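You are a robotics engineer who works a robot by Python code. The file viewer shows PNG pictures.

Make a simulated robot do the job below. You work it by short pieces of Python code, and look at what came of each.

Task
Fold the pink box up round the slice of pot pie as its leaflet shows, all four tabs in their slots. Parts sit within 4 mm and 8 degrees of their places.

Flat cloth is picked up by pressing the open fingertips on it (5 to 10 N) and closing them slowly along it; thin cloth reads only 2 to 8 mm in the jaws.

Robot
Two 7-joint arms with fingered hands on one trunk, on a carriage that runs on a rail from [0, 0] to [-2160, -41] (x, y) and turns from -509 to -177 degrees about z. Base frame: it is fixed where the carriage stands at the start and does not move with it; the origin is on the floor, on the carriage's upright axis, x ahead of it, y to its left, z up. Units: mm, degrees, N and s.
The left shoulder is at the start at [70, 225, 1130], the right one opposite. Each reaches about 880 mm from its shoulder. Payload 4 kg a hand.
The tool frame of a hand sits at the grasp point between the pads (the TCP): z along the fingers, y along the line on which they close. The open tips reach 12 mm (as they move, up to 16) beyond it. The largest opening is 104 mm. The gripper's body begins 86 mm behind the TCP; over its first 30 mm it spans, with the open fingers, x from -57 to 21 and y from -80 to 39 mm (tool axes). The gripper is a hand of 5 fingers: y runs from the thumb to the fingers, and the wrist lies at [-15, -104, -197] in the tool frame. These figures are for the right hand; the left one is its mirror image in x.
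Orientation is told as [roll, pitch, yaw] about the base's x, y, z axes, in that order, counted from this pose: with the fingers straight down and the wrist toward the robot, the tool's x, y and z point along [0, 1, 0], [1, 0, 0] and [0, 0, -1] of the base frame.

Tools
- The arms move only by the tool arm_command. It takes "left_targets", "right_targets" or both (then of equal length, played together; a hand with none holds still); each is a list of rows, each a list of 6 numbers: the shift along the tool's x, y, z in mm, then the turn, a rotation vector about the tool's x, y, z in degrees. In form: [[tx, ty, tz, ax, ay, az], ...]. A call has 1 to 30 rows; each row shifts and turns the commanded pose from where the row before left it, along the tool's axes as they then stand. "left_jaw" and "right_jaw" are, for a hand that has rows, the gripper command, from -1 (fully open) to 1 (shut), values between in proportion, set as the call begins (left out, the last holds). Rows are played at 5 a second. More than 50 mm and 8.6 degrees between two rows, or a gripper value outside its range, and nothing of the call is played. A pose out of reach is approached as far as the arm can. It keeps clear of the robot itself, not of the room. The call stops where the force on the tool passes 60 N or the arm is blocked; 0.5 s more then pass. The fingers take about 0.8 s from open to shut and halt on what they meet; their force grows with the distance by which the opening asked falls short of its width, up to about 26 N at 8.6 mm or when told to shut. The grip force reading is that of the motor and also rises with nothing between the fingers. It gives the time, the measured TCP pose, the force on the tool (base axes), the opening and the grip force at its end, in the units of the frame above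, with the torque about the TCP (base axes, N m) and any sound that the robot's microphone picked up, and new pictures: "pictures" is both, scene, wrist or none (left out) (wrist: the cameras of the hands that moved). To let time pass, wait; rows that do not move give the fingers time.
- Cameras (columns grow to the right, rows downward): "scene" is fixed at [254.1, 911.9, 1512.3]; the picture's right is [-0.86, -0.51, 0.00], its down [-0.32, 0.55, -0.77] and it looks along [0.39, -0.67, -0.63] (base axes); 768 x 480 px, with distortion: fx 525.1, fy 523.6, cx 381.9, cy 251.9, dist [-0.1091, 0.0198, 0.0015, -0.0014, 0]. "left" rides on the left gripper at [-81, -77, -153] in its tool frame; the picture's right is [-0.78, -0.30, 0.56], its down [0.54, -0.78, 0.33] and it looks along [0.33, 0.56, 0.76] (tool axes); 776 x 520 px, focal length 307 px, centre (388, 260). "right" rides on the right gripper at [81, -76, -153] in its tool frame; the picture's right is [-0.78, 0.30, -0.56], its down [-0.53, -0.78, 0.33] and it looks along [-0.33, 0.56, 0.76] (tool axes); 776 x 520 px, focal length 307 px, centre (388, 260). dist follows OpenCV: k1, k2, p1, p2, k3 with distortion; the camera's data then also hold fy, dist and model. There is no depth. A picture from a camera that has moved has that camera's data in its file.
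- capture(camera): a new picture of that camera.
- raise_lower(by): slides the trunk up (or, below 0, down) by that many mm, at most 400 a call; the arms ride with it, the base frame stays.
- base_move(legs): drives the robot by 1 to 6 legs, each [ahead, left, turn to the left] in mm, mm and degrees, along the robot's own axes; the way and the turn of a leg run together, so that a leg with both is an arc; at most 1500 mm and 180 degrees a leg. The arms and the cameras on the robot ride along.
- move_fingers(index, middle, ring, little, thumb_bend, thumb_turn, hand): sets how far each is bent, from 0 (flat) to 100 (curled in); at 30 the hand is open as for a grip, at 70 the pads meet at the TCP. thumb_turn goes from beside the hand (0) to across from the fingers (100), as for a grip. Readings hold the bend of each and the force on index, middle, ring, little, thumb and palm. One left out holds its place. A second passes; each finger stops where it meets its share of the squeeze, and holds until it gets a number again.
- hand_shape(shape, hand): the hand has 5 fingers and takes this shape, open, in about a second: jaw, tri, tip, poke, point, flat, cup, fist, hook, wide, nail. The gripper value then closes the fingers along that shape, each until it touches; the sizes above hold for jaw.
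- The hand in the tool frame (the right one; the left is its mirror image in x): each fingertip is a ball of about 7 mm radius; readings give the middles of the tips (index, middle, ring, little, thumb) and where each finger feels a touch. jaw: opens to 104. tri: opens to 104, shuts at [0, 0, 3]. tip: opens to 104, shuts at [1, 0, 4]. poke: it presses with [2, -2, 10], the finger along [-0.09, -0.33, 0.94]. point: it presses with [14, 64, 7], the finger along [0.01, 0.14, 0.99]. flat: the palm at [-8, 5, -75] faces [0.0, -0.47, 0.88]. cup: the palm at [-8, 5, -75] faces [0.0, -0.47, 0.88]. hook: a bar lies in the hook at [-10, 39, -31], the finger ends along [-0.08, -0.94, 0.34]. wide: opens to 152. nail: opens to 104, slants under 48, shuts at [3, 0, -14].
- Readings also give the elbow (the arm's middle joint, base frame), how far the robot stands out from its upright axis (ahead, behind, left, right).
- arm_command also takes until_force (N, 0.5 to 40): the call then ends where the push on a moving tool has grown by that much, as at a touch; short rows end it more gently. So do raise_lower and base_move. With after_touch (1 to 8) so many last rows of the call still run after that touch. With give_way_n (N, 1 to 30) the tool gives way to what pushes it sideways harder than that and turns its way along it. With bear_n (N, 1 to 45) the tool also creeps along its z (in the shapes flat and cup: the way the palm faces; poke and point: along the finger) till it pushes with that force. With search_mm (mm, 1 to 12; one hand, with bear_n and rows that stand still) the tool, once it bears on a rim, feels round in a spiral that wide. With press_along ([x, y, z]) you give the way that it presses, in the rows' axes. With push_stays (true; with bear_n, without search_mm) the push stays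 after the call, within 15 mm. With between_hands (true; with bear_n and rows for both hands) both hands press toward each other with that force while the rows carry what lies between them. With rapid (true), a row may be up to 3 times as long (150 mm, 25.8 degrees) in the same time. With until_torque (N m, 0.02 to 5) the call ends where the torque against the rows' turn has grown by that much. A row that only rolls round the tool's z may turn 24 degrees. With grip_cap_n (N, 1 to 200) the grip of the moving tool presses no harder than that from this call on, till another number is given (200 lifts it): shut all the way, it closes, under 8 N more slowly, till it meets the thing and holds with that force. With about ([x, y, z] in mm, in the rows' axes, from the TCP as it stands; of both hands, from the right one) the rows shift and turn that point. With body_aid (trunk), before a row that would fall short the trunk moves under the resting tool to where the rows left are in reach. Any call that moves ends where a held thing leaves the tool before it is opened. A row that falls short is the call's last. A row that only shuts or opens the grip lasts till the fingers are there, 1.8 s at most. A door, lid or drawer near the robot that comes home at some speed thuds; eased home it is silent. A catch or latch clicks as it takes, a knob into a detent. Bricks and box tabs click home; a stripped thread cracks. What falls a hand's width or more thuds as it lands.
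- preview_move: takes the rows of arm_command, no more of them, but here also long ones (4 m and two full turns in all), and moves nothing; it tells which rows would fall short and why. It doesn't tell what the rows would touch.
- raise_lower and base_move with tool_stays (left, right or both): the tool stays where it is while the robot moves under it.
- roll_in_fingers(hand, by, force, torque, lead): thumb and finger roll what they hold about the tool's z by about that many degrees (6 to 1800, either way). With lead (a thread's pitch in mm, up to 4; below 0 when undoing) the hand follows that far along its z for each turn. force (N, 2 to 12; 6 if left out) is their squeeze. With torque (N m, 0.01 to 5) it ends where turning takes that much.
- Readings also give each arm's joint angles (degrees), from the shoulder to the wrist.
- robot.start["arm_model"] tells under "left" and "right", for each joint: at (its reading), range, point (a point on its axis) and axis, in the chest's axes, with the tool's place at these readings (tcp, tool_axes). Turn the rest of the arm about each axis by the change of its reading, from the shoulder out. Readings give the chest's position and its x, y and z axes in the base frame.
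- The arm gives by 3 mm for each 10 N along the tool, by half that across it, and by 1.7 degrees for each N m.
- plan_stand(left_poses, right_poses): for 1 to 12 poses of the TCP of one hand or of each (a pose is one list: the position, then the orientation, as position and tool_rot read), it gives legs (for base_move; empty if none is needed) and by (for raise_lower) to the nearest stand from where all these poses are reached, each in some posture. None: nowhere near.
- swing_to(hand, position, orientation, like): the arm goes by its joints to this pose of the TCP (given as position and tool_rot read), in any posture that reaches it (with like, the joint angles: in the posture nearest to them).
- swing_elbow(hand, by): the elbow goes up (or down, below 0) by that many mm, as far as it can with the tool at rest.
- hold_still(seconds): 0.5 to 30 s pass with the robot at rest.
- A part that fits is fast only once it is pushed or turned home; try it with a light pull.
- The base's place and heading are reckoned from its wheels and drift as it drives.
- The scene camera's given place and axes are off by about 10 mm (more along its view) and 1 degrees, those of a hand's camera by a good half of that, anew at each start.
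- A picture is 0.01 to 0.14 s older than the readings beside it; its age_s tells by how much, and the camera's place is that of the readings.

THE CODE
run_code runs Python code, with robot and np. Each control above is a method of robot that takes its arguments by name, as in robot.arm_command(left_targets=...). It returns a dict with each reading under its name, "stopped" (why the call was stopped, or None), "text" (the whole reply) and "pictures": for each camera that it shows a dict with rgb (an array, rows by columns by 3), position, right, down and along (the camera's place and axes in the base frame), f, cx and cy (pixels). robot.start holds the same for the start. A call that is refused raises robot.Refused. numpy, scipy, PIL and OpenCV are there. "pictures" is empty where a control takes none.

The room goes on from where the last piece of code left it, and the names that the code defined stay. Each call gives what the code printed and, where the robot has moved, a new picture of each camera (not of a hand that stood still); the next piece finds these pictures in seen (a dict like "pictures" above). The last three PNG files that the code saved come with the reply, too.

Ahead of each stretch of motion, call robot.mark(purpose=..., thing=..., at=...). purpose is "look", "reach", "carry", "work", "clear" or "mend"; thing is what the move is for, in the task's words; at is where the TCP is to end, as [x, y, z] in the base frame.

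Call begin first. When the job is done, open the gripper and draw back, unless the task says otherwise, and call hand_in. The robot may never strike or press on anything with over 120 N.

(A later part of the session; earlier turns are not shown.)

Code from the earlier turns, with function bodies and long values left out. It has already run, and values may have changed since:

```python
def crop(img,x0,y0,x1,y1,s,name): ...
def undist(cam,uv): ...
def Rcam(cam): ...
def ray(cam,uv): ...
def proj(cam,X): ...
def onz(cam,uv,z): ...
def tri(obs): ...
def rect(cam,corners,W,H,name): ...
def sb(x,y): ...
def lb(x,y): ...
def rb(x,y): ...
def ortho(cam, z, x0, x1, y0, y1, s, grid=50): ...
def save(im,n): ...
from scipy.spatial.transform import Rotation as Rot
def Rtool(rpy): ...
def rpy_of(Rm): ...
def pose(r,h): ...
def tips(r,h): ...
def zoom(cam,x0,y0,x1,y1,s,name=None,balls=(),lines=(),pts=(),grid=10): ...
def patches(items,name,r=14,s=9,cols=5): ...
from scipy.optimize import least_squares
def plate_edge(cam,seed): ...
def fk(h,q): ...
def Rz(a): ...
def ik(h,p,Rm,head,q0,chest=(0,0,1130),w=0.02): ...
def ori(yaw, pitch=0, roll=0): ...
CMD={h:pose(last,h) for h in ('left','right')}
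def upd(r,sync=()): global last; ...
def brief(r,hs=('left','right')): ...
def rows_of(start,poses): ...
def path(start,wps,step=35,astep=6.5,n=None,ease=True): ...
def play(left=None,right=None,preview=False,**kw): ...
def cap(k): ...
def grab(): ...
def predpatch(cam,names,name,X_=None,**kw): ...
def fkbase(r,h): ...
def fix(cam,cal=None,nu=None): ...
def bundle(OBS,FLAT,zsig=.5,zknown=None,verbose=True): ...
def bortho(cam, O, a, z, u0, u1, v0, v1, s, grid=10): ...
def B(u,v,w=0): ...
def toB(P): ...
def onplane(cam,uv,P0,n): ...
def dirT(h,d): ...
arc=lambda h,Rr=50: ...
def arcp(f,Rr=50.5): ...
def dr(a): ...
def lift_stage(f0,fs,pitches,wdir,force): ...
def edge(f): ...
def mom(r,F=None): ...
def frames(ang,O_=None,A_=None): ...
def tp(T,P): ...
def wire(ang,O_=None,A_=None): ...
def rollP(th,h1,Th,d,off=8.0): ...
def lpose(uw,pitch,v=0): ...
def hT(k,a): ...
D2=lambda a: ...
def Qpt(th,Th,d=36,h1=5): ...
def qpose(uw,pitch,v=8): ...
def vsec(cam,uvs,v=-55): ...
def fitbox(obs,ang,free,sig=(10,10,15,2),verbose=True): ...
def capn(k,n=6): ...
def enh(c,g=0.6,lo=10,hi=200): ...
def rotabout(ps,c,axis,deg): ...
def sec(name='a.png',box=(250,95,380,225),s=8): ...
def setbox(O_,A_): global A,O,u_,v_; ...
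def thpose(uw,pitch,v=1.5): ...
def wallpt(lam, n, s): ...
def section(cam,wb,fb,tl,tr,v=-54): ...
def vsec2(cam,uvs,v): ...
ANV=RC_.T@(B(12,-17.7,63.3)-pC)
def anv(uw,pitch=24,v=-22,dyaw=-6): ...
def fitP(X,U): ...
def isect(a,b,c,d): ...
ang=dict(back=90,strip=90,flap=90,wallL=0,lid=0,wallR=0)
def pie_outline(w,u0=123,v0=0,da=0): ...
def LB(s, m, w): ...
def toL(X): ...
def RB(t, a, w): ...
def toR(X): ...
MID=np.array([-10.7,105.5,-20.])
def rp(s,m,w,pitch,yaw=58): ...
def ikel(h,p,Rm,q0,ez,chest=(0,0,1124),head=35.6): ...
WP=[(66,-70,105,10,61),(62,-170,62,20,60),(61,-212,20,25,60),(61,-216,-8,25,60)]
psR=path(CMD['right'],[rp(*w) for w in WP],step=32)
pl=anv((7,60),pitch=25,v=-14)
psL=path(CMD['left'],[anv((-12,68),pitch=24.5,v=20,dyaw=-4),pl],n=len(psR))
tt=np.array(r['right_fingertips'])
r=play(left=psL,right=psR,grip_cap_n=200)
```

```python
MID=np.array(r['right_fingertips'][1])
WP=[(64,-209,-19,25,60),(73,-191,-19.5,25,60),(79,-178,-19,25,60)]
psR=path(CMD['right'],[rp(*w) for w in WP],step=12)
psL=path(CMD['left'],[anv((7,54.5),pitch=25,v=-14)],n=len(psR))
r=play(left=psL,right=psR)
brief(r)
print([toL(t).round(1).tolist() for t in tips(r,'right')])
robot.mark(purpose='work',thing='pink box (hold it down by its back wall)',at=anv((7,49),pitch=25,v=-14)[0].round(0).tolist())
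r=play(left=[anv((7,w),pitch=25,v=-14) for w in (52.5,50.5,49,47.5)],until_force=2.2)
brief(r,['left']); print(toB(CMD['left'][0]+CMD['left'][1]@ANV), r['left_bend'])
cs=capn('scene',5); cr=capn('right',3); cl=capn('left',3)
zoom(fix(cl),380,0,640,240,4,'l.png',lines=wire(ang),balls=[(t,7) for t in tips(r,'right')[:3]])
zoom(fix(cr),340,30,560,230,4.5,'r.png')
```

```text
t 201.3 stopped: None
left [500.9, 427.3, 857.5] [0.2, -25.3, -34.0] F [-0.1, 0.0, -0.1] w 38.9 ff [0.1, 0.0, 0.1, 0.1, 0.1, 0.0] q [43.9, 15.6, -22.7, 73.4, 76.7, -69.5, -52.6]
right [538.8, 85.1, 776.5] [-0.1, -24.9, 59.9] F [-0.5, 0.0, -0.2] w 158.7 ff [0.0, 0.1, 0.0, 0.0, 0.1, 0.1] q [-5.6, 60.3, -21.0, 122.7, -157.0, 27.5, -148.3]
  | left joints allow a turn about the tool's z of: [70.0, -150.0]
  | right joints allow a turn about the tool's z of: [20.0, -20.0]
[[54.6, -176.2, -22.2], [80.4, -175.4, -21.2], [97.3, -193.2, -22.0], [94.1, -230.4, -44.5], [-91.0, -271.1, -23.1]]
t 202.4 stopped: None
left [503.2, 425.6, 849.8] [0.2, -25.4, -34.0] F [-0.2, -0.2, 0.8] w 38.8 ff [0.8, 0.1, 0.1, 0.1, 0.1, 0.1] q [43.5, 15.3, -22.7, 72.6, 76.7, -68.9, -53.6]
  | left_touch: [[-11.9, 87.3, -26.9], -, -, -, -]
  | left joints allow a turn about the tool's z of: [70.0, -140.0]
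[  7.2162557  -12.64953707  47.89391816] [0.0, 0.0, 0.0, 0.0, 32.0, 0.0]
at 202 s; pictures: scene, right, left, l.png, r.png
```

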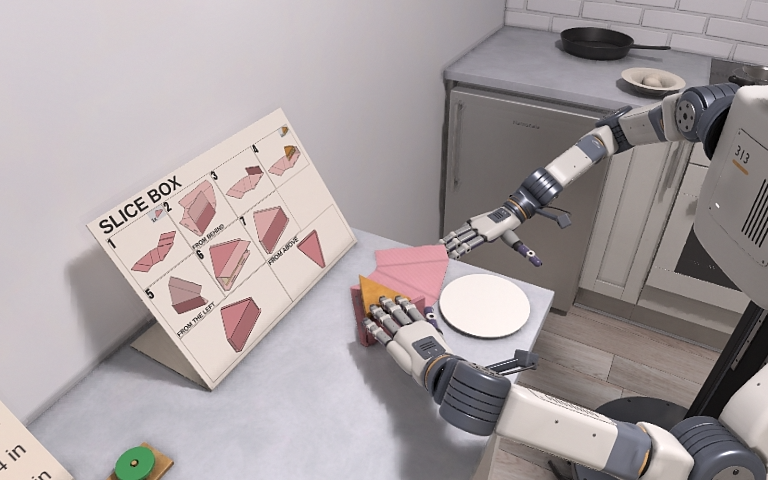

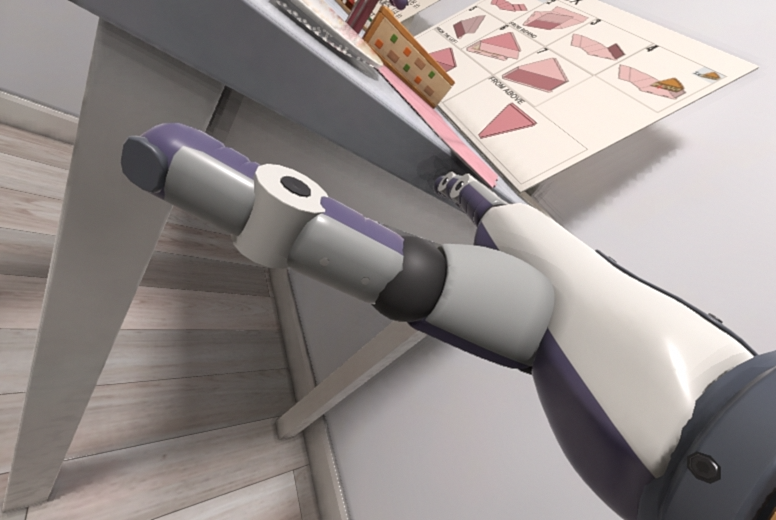

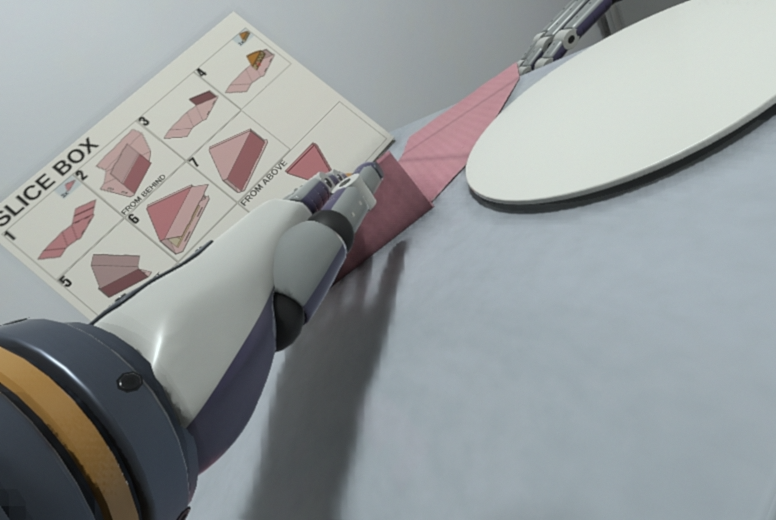

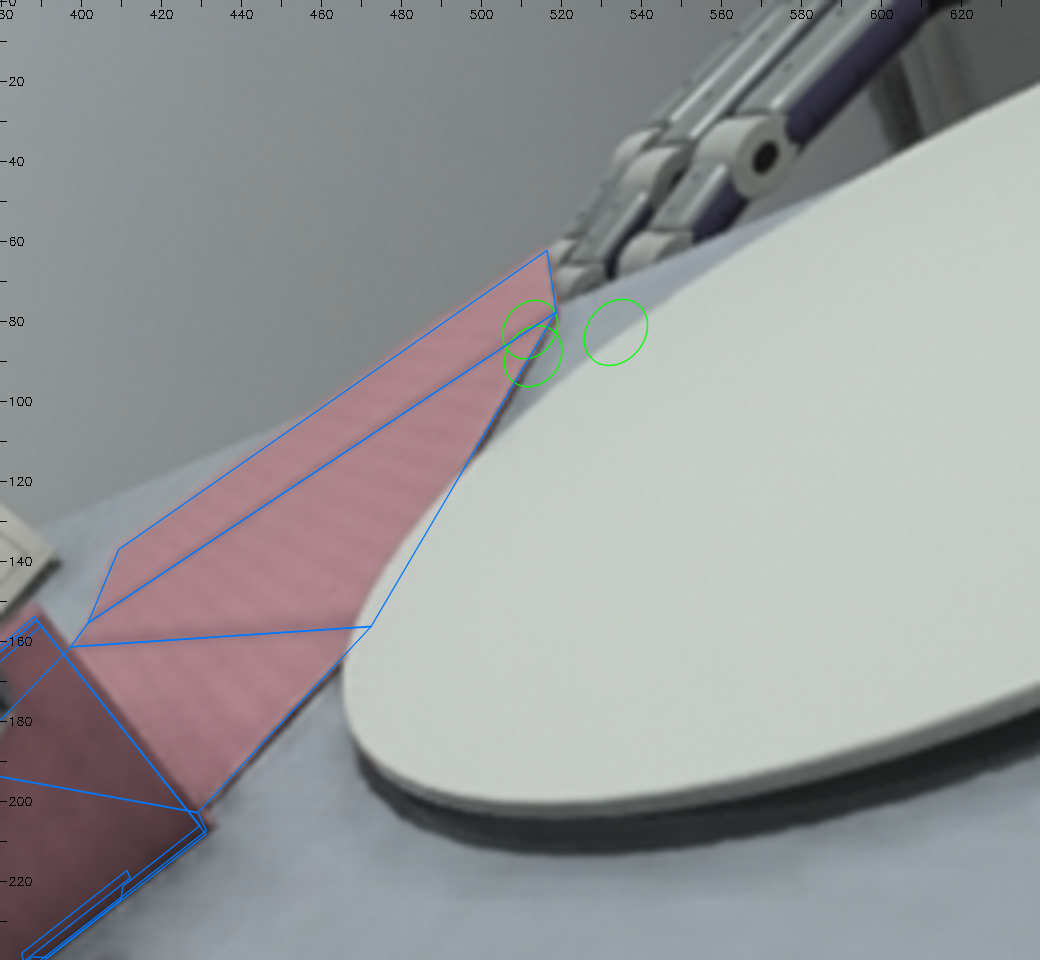

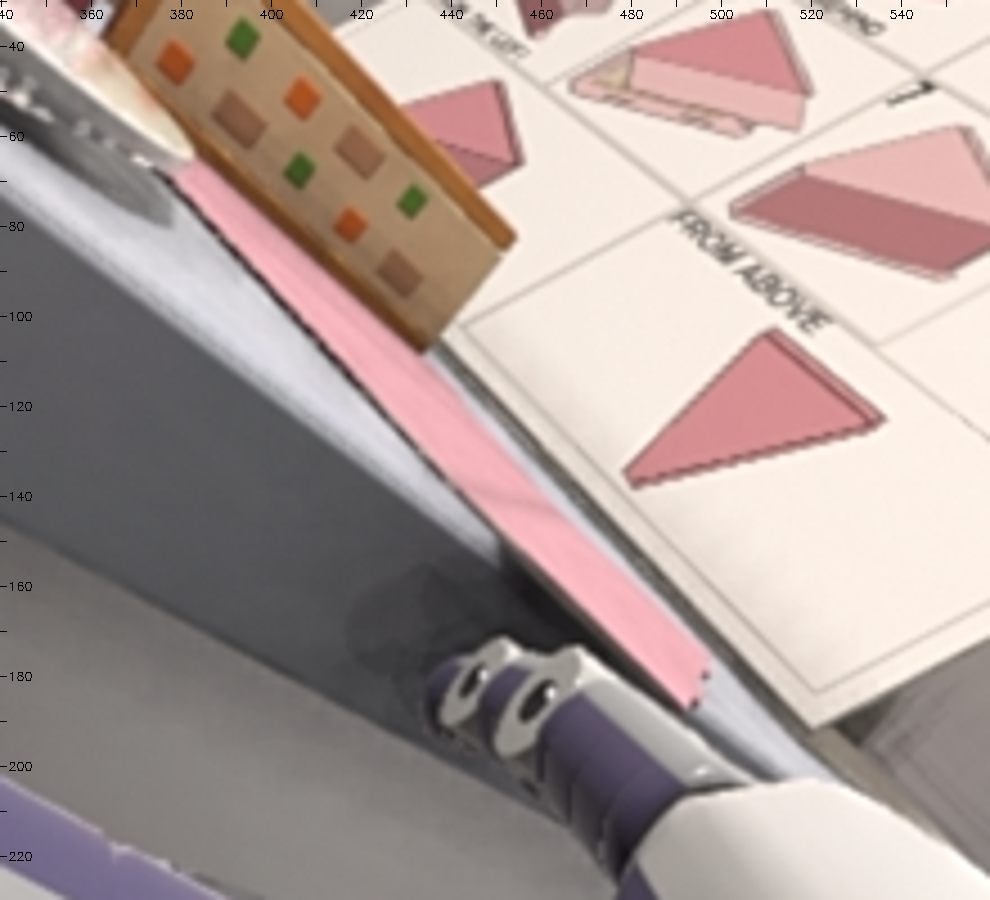

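```python
WP=[(79,-177.5,4,25,60),(79,-171,23,25,60),(78,-153,44,25,60),(76,-124,67,25,59.5),(73,-90,87,25,59)]
robot.mark(purpose='work',thing='pink box (raise the side wall with the lid)',at=rp(*WP[-1])[0].round(0).tolist())
psR=path(CMD['right'],[rp(*w) for w in WP],step=13)
pL,RL=CMD['left']
psL=[(pL+[0,0,-1.2],RL),(pL+[0,0,-2.4],RL)]
print(len(psR))
r=play(left=psL,right=psR)
brief(r); print(r['left_bend'],r['right_bend'])
print([toL(t).round(1).tolist() for t in tips(r,'right')])
cs=capn('scene',5); cr=capn('right',3); cl=capn('left',3)
a_=dict(ang,wallL=35,lid=20,wallR=3)
zoom(fix(cs),330,170,500,360,5,'s.png',lines=wire(a_),balls=[(t,7) for t in tips(r,'right')[:3]])
zoom(fix(cl),280,0,560,260,3.8,'l.png',lines=wire(a_),balls=[(t,7) for t in tips(r,'right')[:3]])
```

```text
14
t 205.7 stopped: None
left [502.5, 424.0, 848.9] [0.1, -25.7, -34.0] F [0.9, -0.1, 3.2] w 39.3 ff [1.4, 0.1, 1.0, 0.3, 0.0, 0.1] q [42.8, 15.1, -22.8, 72.0, 77.0, -68.1, -54.8]
right [540.8, 169.5, 885.4] [0.2, -24.9, 58.8] F [-0.2, -0.3, -0.4] w 160.2 ff [0.6, 0.0, 0.0, 0.0, 0.0, 0.1] q [21.1, 50.2, -29.7, 126.5, -150.7, 52.9, -149.1]
  | left_touch: [[-11.9, 86.9, -27.7], -, [31.7, 82.6, -29.8], -, -]
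  | right_touch: [[17.7, 106.0, -29.6], -, -, -, -]
  | left joints allow a turn about the tool's z of: [70.0, -140.0]
  | right joints allow a turn about the tool's z of: [10.0, -20.0]
[0.0, 0.0, 0.0, 0.0, 32.0, 0.0] [0.0, 0.0, 1.0, 32.0, 23.0, 2.0]
[[48.2, -91.6, 91.9], [74.3, -91.0, 91.3], [90.4, -110.3, 86.7], [86.5, -147.5, 64.2], [-99.2, -185.1, 86.3]]
at 206 s; pictures: scene, right, s.png, l.png
```

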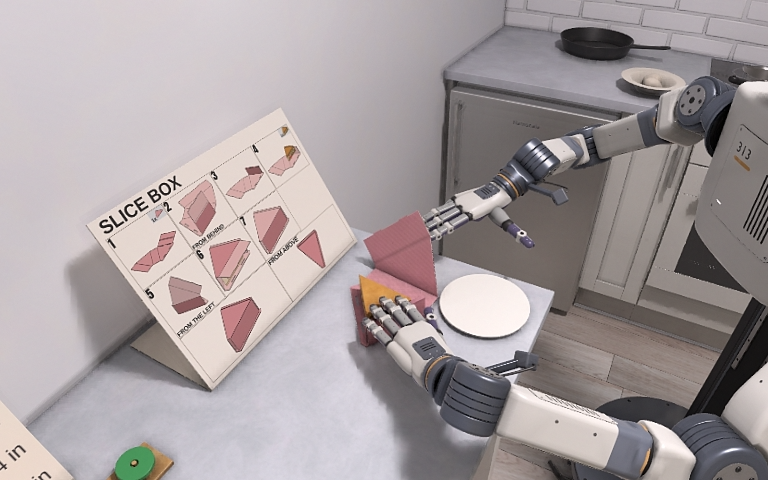

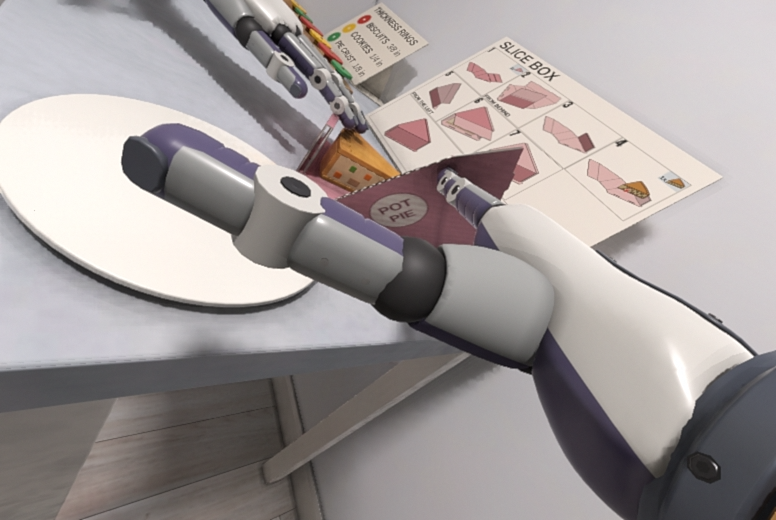

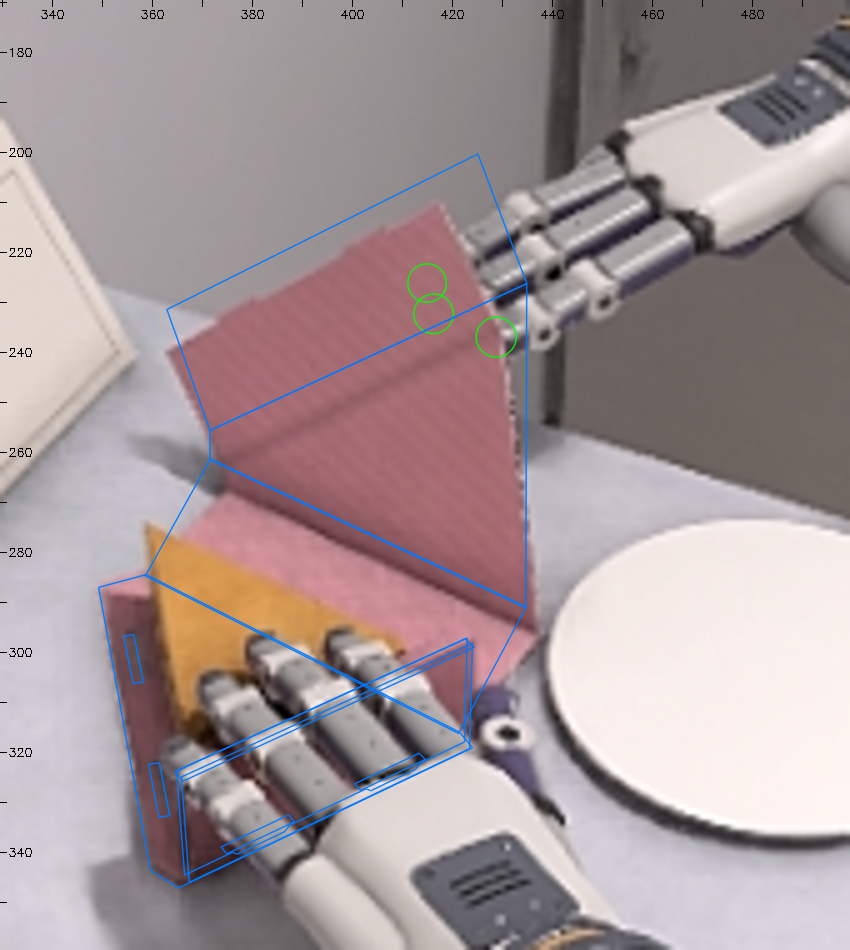

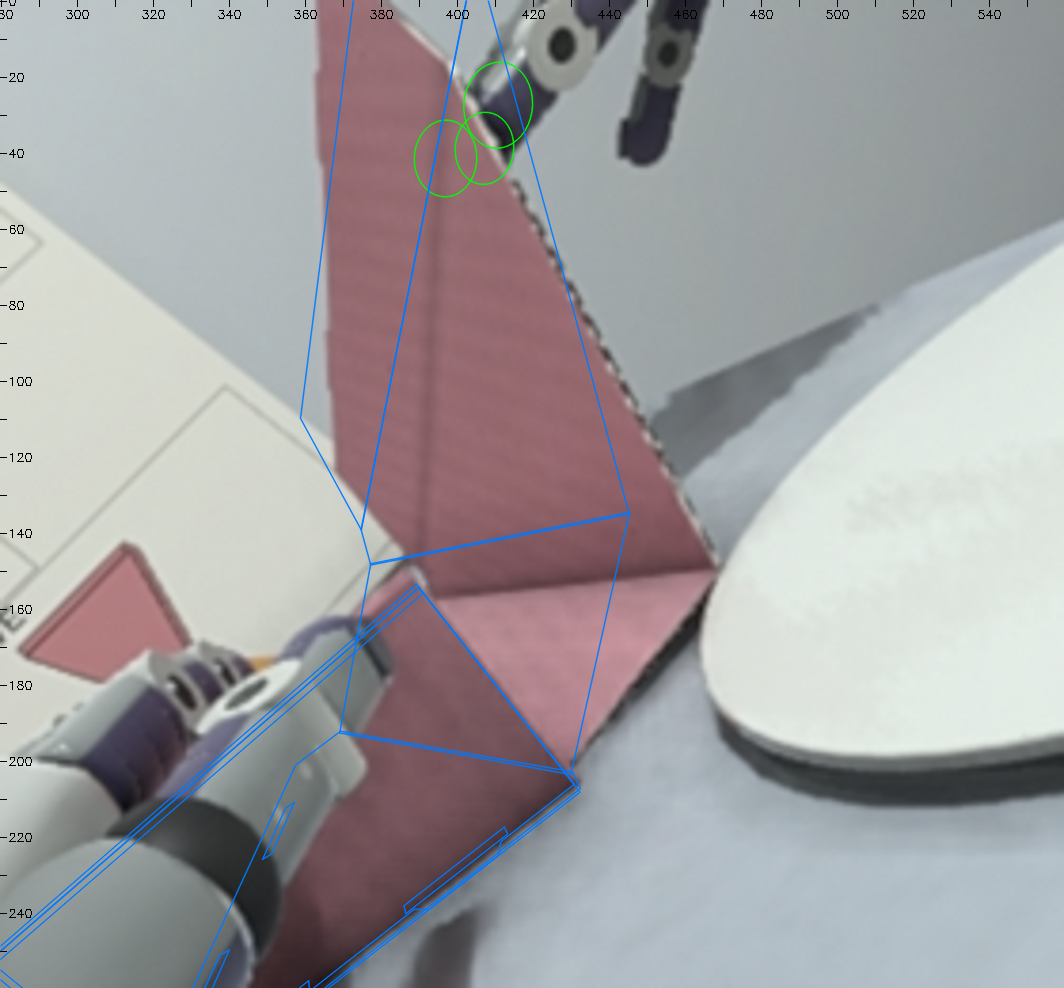

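```python
obs=[(cs,(417.5,210.5),'wallR',(147.3,-205.5)),(cs,(363,239.5),'wallR',(207,-80.5)),(cs,(437,296),'wallL',(26.5,-102.1)),(cs,(375,267.5),'wallL',(155.5,-51.6)),(cs,(429.5,235),'lid',(103,-184)),
 (cl,(468,149),'wallL',(26.5,-102.1)),(cl,(398,18),'lid',(103,-184)),(cl,(368,123),'wallR',(207,-80.5)),(cr,(522,146),'wallR',(147.3,-205.5))]
a_,O_,A_=fitbox(obs[:-1],dict(ang,wallL=10,lid=55,wallR=3),['wallL','lid','wallR'],sig=(1,1,0.5,0.3))
zoom(fix(cr),280,100,560,280,4,'r.png',lines=wire(a_),balls=[(t,7) for t in tips(r,'right')[:3]])
zoom(fix(cs),330,170,500,360,5,'s.png',lines=wire(a_),balls=[(t,7) for t in tips(r,'right')[:3]])
F_=frames(a_)
def inpanel(F,X):
    q=np.linalg.inv(F)@np.r_[X,1]; e=np.array([129,50.5])/np.hypot(129,50.5); d=q[:2]-[8.5,-56]
    return np.array([d@e,d@[e[1],-e[0]]-49.5,q[2]])
for t in tips(r,'right')[:3]: print(inpanel(F_['lid'],t).round(1),inpanel(F_['wallR'],t).round(1))
p,Rm=pose(r,'right'); print(inpanel(F_['lid'],p+Rm@[17.7,106.0,-29.6]).round(1), r['right_fingertips'])
print(r['text'])
```

```text
{'back': 90.0, 'strip': 90.0, 'flap': 90.0, 'wallL': 7.1, 'lid': 63.1, 'wallR': 0.4} [552.9 392.4 860.8] -28.11 res [[-0.2, -1.2], [-0.2, -0.3], [-0.2, 1.0], [-0.3, 0.3], [-0.2, 0.1], [0.7, 1.1], [-0.2, -2.0], [0.1, 0.2]]
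[ 48.2  96.1 -11.4] [ 48.2  96.  -11.4]
[ 74.3  95.3 -11.1] [ 74.3  95.3 -11.2]
[ 90.4  97.5 -30.8] [ 90.3  97.4 -31. ]
[46.1 97.5 -3. ] [[12.7, 98.8, -28.3], [-10.9, 108.8, -23.1], [-33.5, 96.9, -23.6], [-45.2, 55.2, -18.2], [108.8, -35.9, -84.3]]
time_s: 205.7
left_position: [502.5, 424.0, 848.9]
left_tool_rot: [0.1, -25.7, -34.0]
left_contact_force: [0.9, -0.1, 3.2]
left_ft_torque: [-0.09, -0.17, 0.02]
left_grip_width: 39.3
left_grip_force: 1.2
left_shape: fingers
left_bend: [0.0, 0.0, 0.0, 0.0, 32.0, 0.0]
left_finger forces: [1.4, 0.1, 1.0, 0.3, 0.0, 0.1]
left_fingertips: [[-12.6, 96.8, -25.5], [10.7, 105.5, -20.0], [32.7, 98.6, -23.8], [55.7, 77.2, -39.3], [-41.1, 56.7, -46.9]]
left_touch: [[-11.9, 86.9, -27.7], -, [31.7, 82.6, -29.8], -, -]
left_joint angles: [42.8, 15.1, -22.8, 72.0, 77.0, -68.1, -54.8]
left_elbow: [71.2, 427.6, 897.6]
right_position: [540.8, 169.5, 885.4]
right_tool_rot: [0.2, -24.9, 58.8]
right_contact_force: [-0.2, -0.3, -0.4]
right_ft_torque: [0.01, -0.02, 0.03]
right_grip_width: 160.2
right_grip_force: 0.1
right_shape: fingers
right_bend: [0.0, 0.0, 1.0, 32.0, 23.0, 2.0]
right_finger forces: [0.6, 0.0, 0.0, 0.0, 0.0, 0.1]
right_fingertips: [[12.7, 98.8, -28.3], [-10.9, 108.8, -23.1], [-33.5, 96.9, -23.6], [-45.2, 55.2, -18.2], [108.8, -35.9, -84.3]]
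right_touch: [[17.7, 106.0, -29.6], -, -, -, -]
right_joint angles: [21.1, 50.2, -29.7, 126.5, -150.7, 52.9, -149.1]
right_elbow: [416.4, -290.9, 924.5]
left joints allow a turn about the tool's z of: [70.0, -140.0]
right joints allow a turn about the tool's z of: [10.0, -20.0]
trunk travel left (down, up): [-625.0, 315.0]
robot x, y, heading: [0.9, -0.2, 35.6]
stands out: [736.0, 2032.0, 1454.0, 560.0]
chest position: [0.4, 0.3, 1129.6]
chest axes: [[0.8127, 0.5827, 0.0004], [-0.5827, 0.8127, 0.0001], [-0.0002, -0.0003, 1.0]]
at 206 s; pictures: r.png, s.png
```

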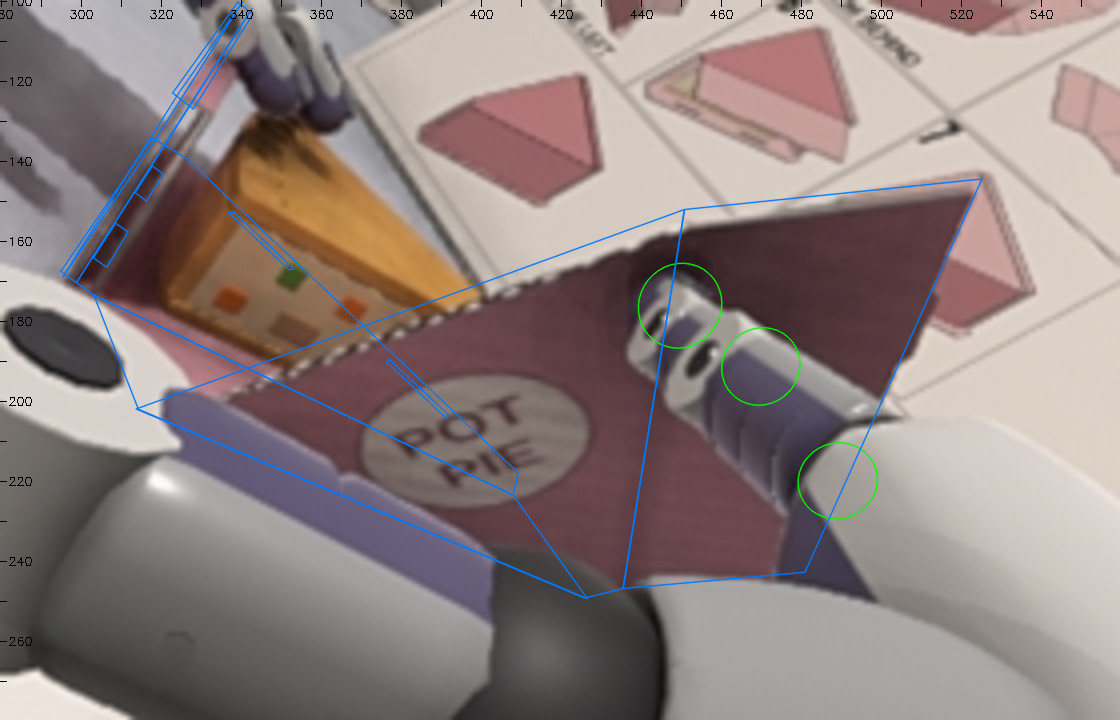

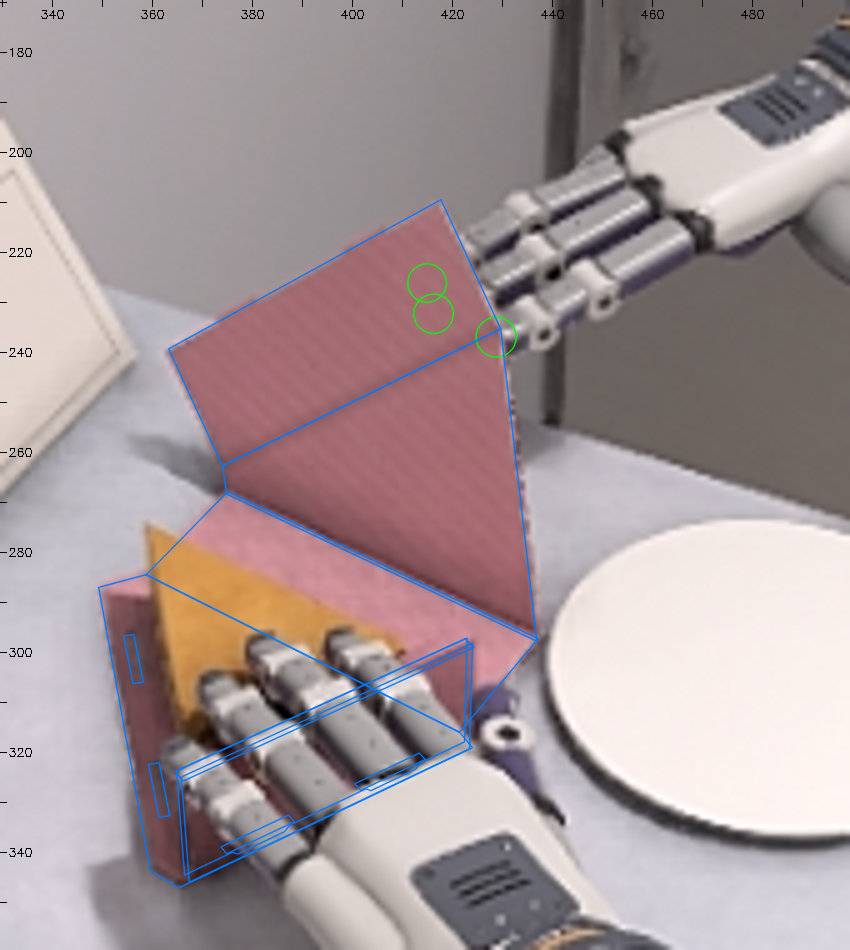

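```python
IDX=np.array(r['right_fingertips'][0])
def lidpt(t3,t4,s,L,z,panel='lid',t5=0):
    e=np.array([129,50.5])/np.hypot(129,50.5); q=np.array([8.5,-56])+s*e+(L+49.5)*np.array([e[1],-e[0]])
    return (frames(dict(ang,wallL=t3,lid=t4,wallR=t5))[panel]@np.r_[q,z,1])[:3]
X0=lidpt(7.1,63.1,48.2,96.1,-11.4); Xc=CMD['right'][0]+CMD['right'][1]@IDX
off=Xc-X0; print('cmd offset',off.round(1), toL(X0).round(1))
psR=[]
n=18
for k in range(1,n+1):
    f=k/n; f=0.6*f+0.4*(3*f*f-2*f**3)
    t3=7.1+(86-7.1)*f; t4=63.1-5.1*min(1,f*3)
    pitch=25-2*f
    L=96.1-7.5*np.radians(t3+t4-70.2)
    Rm=ori(59-1*f,pitch)
    psR.append((lidpt(t3,t4,48.2,L,-11.4+1.5*f)+off*(1-0.5*f)-Rm@IDX,Rm))
print([toL(p+Rm@IDX).round(0).tolist() for p,Rm in psR])
r_=play(right=psR,preview=True)
robot.mark(purpose='work',thing='pink box (raise the side wall)',at=psR[-1][0].round(0).tolist())
r=play(right=psR[:10])
brief(r); print([toL(t).round(1).tolist() for t in tips(r,'right')])
cs=capn('scene',5); cr=capn('right',3); cl=capn('left',3)
f=10/n; f=0.6*f+0.4*(3*f*f-2*f**3)
a_=dict(ang,wallL=7.1+78.9*f,lid=58,wallR=0); print(a_)
zoom(fix(cs),320,170,490,360,5,'s.png',lines=wire(a_),balls=[(t,7) for t in tips(r,'right')[:3]])
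zoom(fix(cl),240,0,520,260,3.8,'l.png',lines=wire(a_),balls=[(t,7) for t in tips(r,'right')[:3]])
```

```text
cmd offset [-0.5  2.1 -0.8] [ 48.2 -91.5  92. ]
[[47.0, -85.0, 95.0], [47.0, -80.0, 99.0], [47.0, -74.0, 104.0], [47.0, -68.0, 109.0], [48.0, -60.0, 113.0], [48.0, -51.0, 117.0], [48.0, -41.0, 121.0], [48.0, -30.0, 124.0], [48.0, -19.0, 125.0], [48.0, -7.0, 126.0], [48.0, 4.0, 126.0], [48.0, 15.0, 124.0], [48.0, 25.0, 122.0], [48.0, 35.0, 119.0], [48.0, 43.0, 116.0], [48.0, 51.0, 113.0], [48.0, 57.0, 109.0], [48.0, 62.0, 106.0]]
every row is in reach
right fingertips at the last pose, as now bent (base frame): [[589.0, 396.0, 967.0], [615.0, 393.0, 966.0], [628.0, 371.0, 962.0], [618.0, 335.0, 940.0], [431.0, 323.0, 965.0]]
t 208.3 stopped: None
left [502.1, 424.2, 849.0] [0.3, -25.5, -34.2] F [0.2, 0.8, 2.8] w 39.1 ff [1.5, 0.0, 1.1, 0.7, 0.1, 0.0] q [43.0, 15.1, -22.9, 71.7, 77.2, -68.4, -55.1]
right [546.8, 251.4, 921.3] [0.3, -24.0, 58.2] F [0.1, -1.0, 0.3] w 160.2 ff [0.1, 0.3, 0.0, 0.0, 0.1, 0.1] q [36.9, 36.1, -36.6, 118.1, -152.3, 64.8, -150.3]
  | left_touch: [[-12.2, 87.7, -28.0], -, [32.4, 83.8, -29.5], [54.8, 77.1, -33.3], -]
  | right joints allow a turn about the tool's z of: [10.0, -20.0]
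[[46.6, -8.9, 123.4], [71.7, -9.3, 121.5], [87.6, -28.0, 121.3], [83.1, -65.5, 99.4], [-102.8, -101.0, 123.4]]
{'back': 90, 'strip': 90, 'flap': 90, 'wallL': 51.799176954732516, 'lid': 58, 'wallR': 0}
at 208 s; pictures: scene, right, s.png, l.png
```

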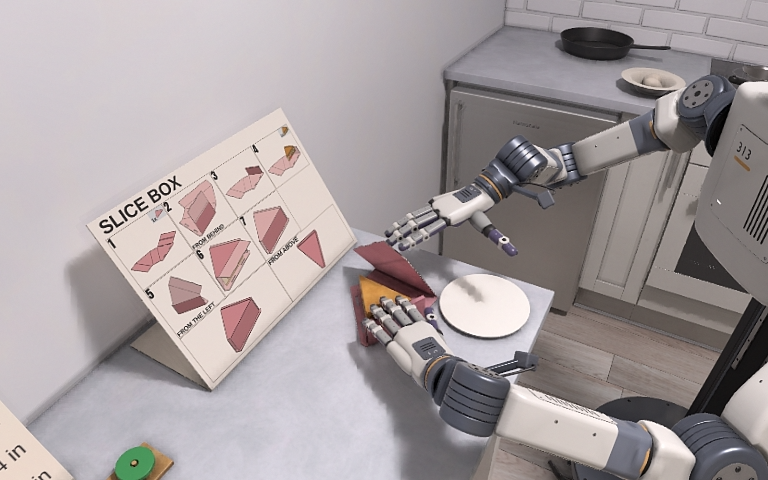

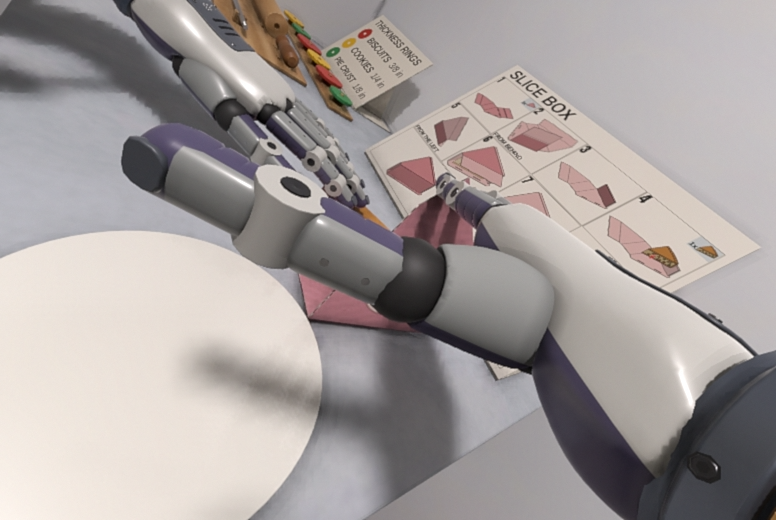

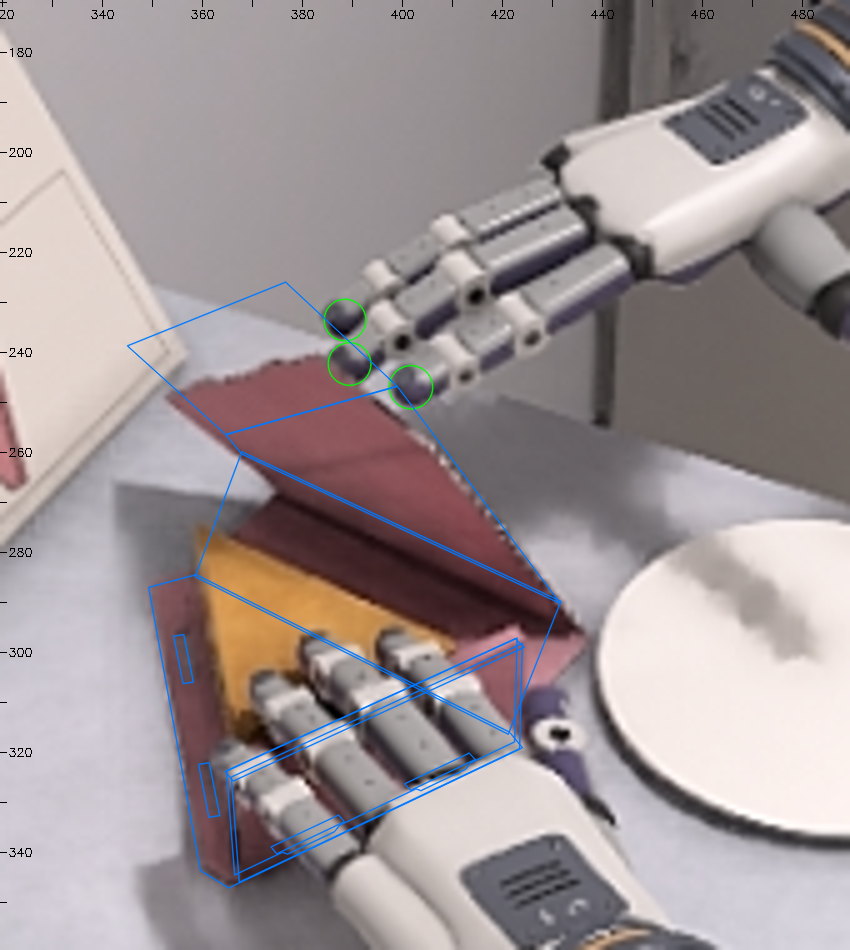

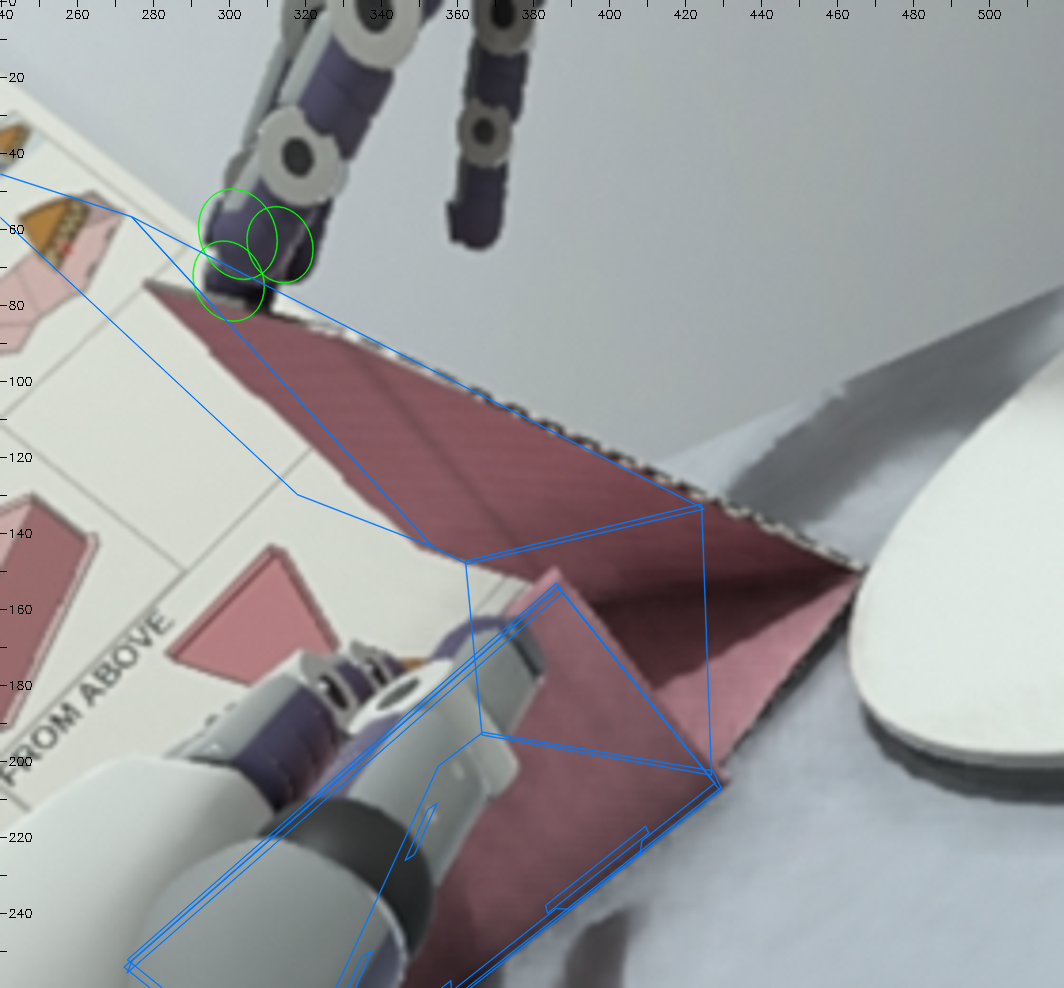

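```python
obs=[(cs,(352.5,249),'wallR',(207,-80.5)),(cs,(436.5,296),'wallL',(26.5,-102.1)),(cs,(374.5,268.5),'wallL',(155.5,-51.6)),
 (cl,(466,149.5),'wallL',(26.5,-102.1)),(cl,(329,90),'lid',(103,-184)),(cl,(277.5,74),'wallR',(147.3,-205.5)),(cl,(350,143),'wallR',(207,-80.5))]
a_,O_,A_=fitbox(obs,dict(ang,wallL=10,lid=100,wallR=3),['wallL','lid','wallR'],sig=(1,1,0.5,0.3))
F_=frames(a_,O_,A_)
for t in tips(r,'right')[:4]: print(inpanel(F_['lid'],t).round(1),inpanel(F_['wallR'],t).round(1))
print(r['right_fingertips'])
zoom(fix(cr),280,130,560,380,3.6,'r.png',lines=wire(a_,O_,A_),balls=[(t,7) for t in tips(r,'right')[:3]])
zoom(fix(cs),330,210,470,360,6,'s.png',lines=wire(a_,O_,A_),balls=[(t,7) for t in tips(r,'right')[:3]])
zoom(cl,380,110,500,230,8,'l.png')
```

```text
{'back': 90.0, 'strip': 90.0, 'flap': 90.0, 'wallL': 4.9, 'lid': 107.7, 'wallR': -1.1} [553.4 391.1 860.8] -28.12 res [[-0.2, -0.4], [0.4, 1.2], [0.4, -0.5], [1.3, 1.1], [-0.1, 0.2], [-1.2, -0.6], [-0.3, 0.4]]
[ 45.3 126.9  -8.8] [ 45.4 127.   -8.4]
[ 70.4 125.1  -8.5] [ 70.5 125.2  -7.8]
[ 86.2 117.6 -25.8] [ 86.5 118.  -25. ]
[ 81.6  83.  -51.9] [ 82.3  83.7 -51.7]
[[11.7, 97.8, -25.2], [-11.2, 106.4, -19.5], [-33.5, 96.9, -23.6], [-45.2, 55.2, -18.2], [108.8, -35.9, -84.3]]
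at 208 s; pictures: r.png, s.png, l.png
```

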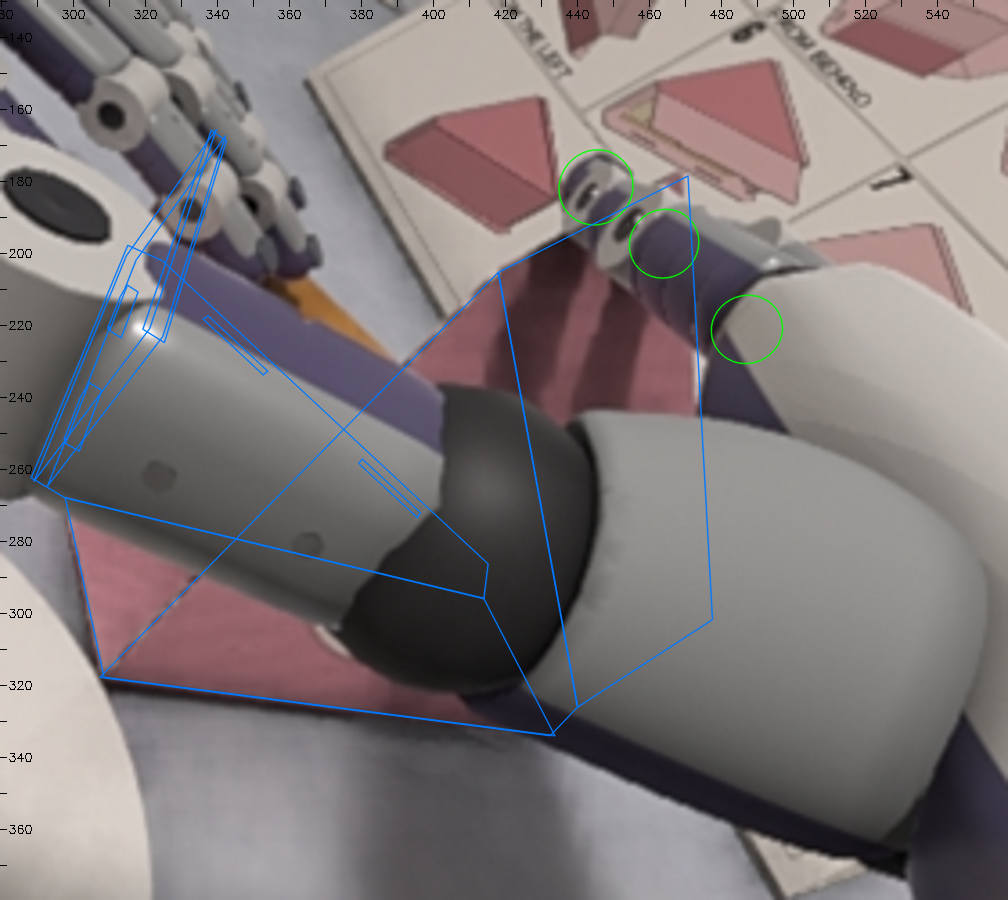

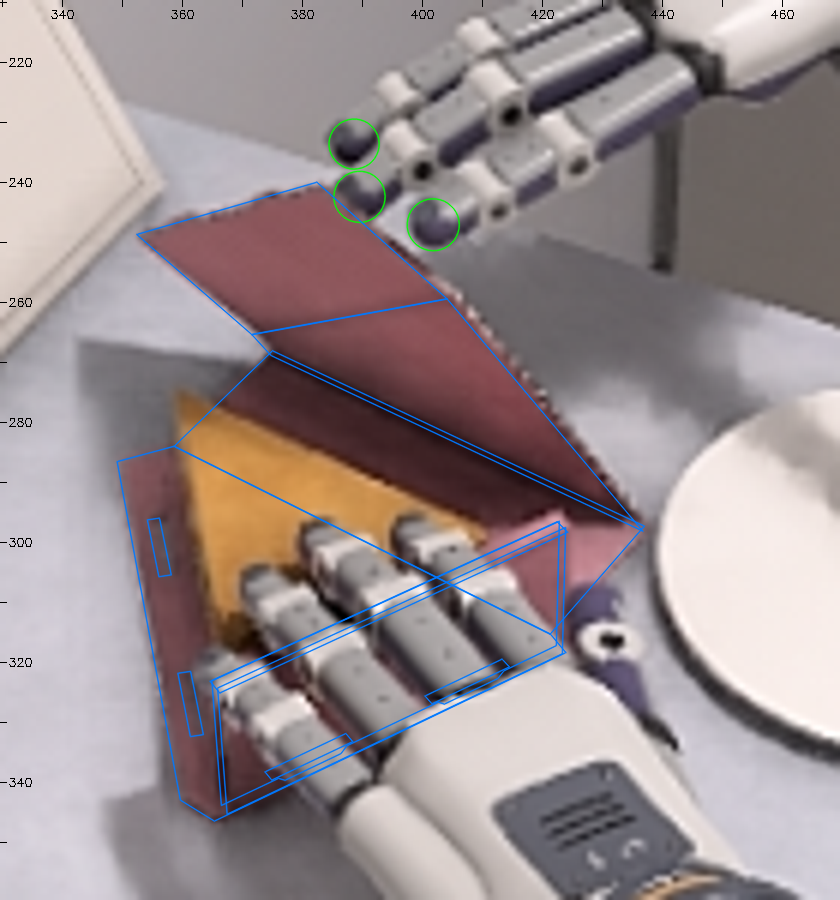

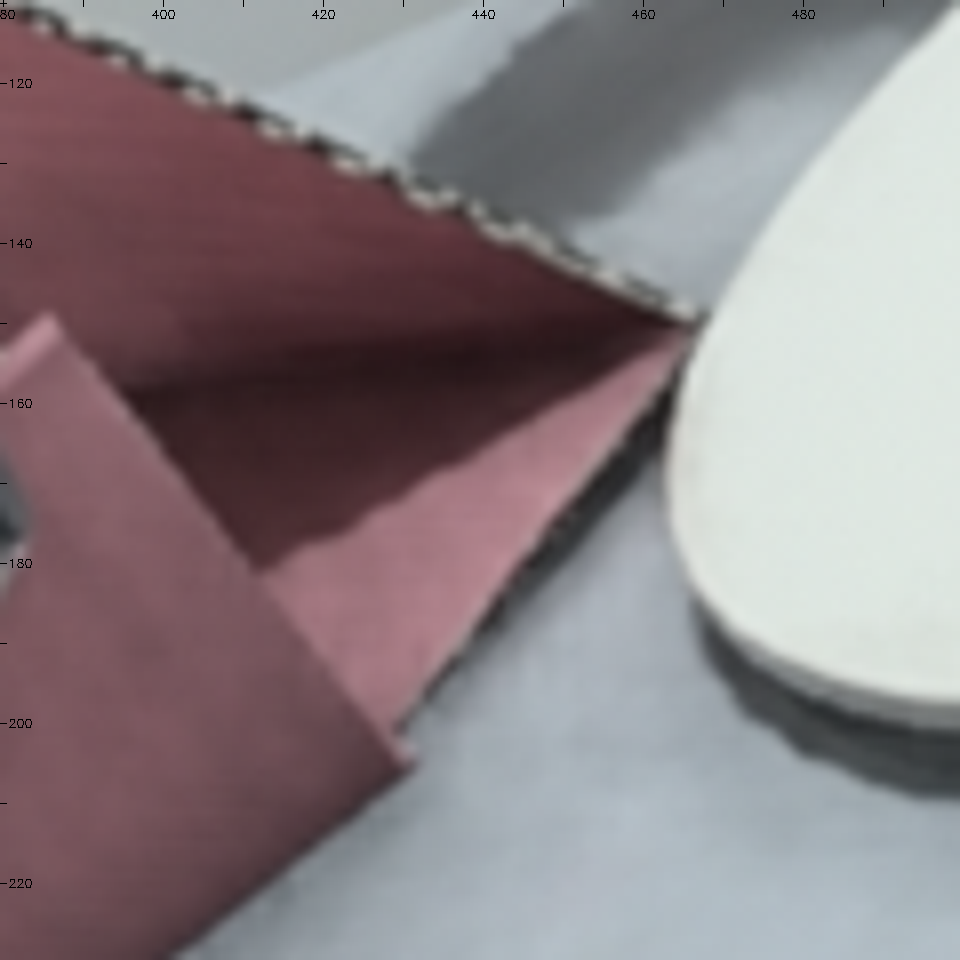

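```python
setbox(np.r_[O_[:2],860.8],A_)
TR=np.array(r['right_fingertips']); IDX=np.array([12.0,97.0,-25.0])
def ri(s,m,w,yaw,pitch,roll=0):
    Rm=ori(yaw,pitch,roll); return (LB(s,m,w)-Rm@IDX,Rm)
for roll in (-8,8):
    p,Rm=ri(32,-72,13,27,2,roll); print(roll,[toL(p+Rm@t).round(0).tolist() for t in TR], 'cam',(p+Rm@[81,-76,-153]).round(0))
q=np.array(r['right_joint angles'])
for wp in ((46,-55,118,55,21,0),(44,-98,85,45,13,3),(36,-86,35,32,5,7),(32,-72,13,27,2,8),(32,-55,13,27,2,8),(32,-40,30,27,2,8),(32,-9,42,30,5,8)):
    p,Rm=ri(*wp); q,e,el=ik('right',p,Rm,35.6,q); print(wp,round(float(e),1),q.round(0).astype(int).tolist(),el.round(0))
```

```text
-8 [[33.0, -72.0, 13.0], [53.0, -86.0, 11.0], [57.0, -110.0, 18.0], [29.0, -143.0, 13.0], [-138.0, -60.0, 54.0]] cam [361. 259. 985.]
8 [[33.0, -72.0, 13.0], [52.0, -85.0, 5.0], [57.0, -109.0, 5.0], [29.0, -141.0, -3.0], [-129.0, -74.0, 81.0]] cam [ 377.  227. 1004.]
(46, -55, 118, 55, 21, 0) 0.0 [33, 42, -34, 126, -151, 70, -146] [ 443. -227.  921.]
(44, -98, 85, 45, 13, 3) 0.0 [30, 42, -33, 131, -153, 82, -137] [ 433. -238.  914.]
(36, -86, 35, 32, 5, 7) 0.0 [32, 33, -40, 127, -161, 94, -124] [ 424. -185.  889.]
(32, -72, 13, 27, 2, 8) 0.0 [37, 31, -48, 123, -161, 96, -113] [ 439. -165.  901.]
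(32, -55, 13, 27, 2, 8) 0.0 [40, 30, -50, 120, -161, 95, -113] [ 443. -150.  904.]
(32, -40, 30, 27, 2, 8) 0.0 [42, 27, -50, 118, -160, 97, -113] [ 448. -129.  910.]
(32, -9, 42, 30, 5, 8) 0.0 [45, 25, -52, 115, -161, 93, -115] [ 453. -114.  917.]
at 208 s; pictures: none, as the robot has not moved
```

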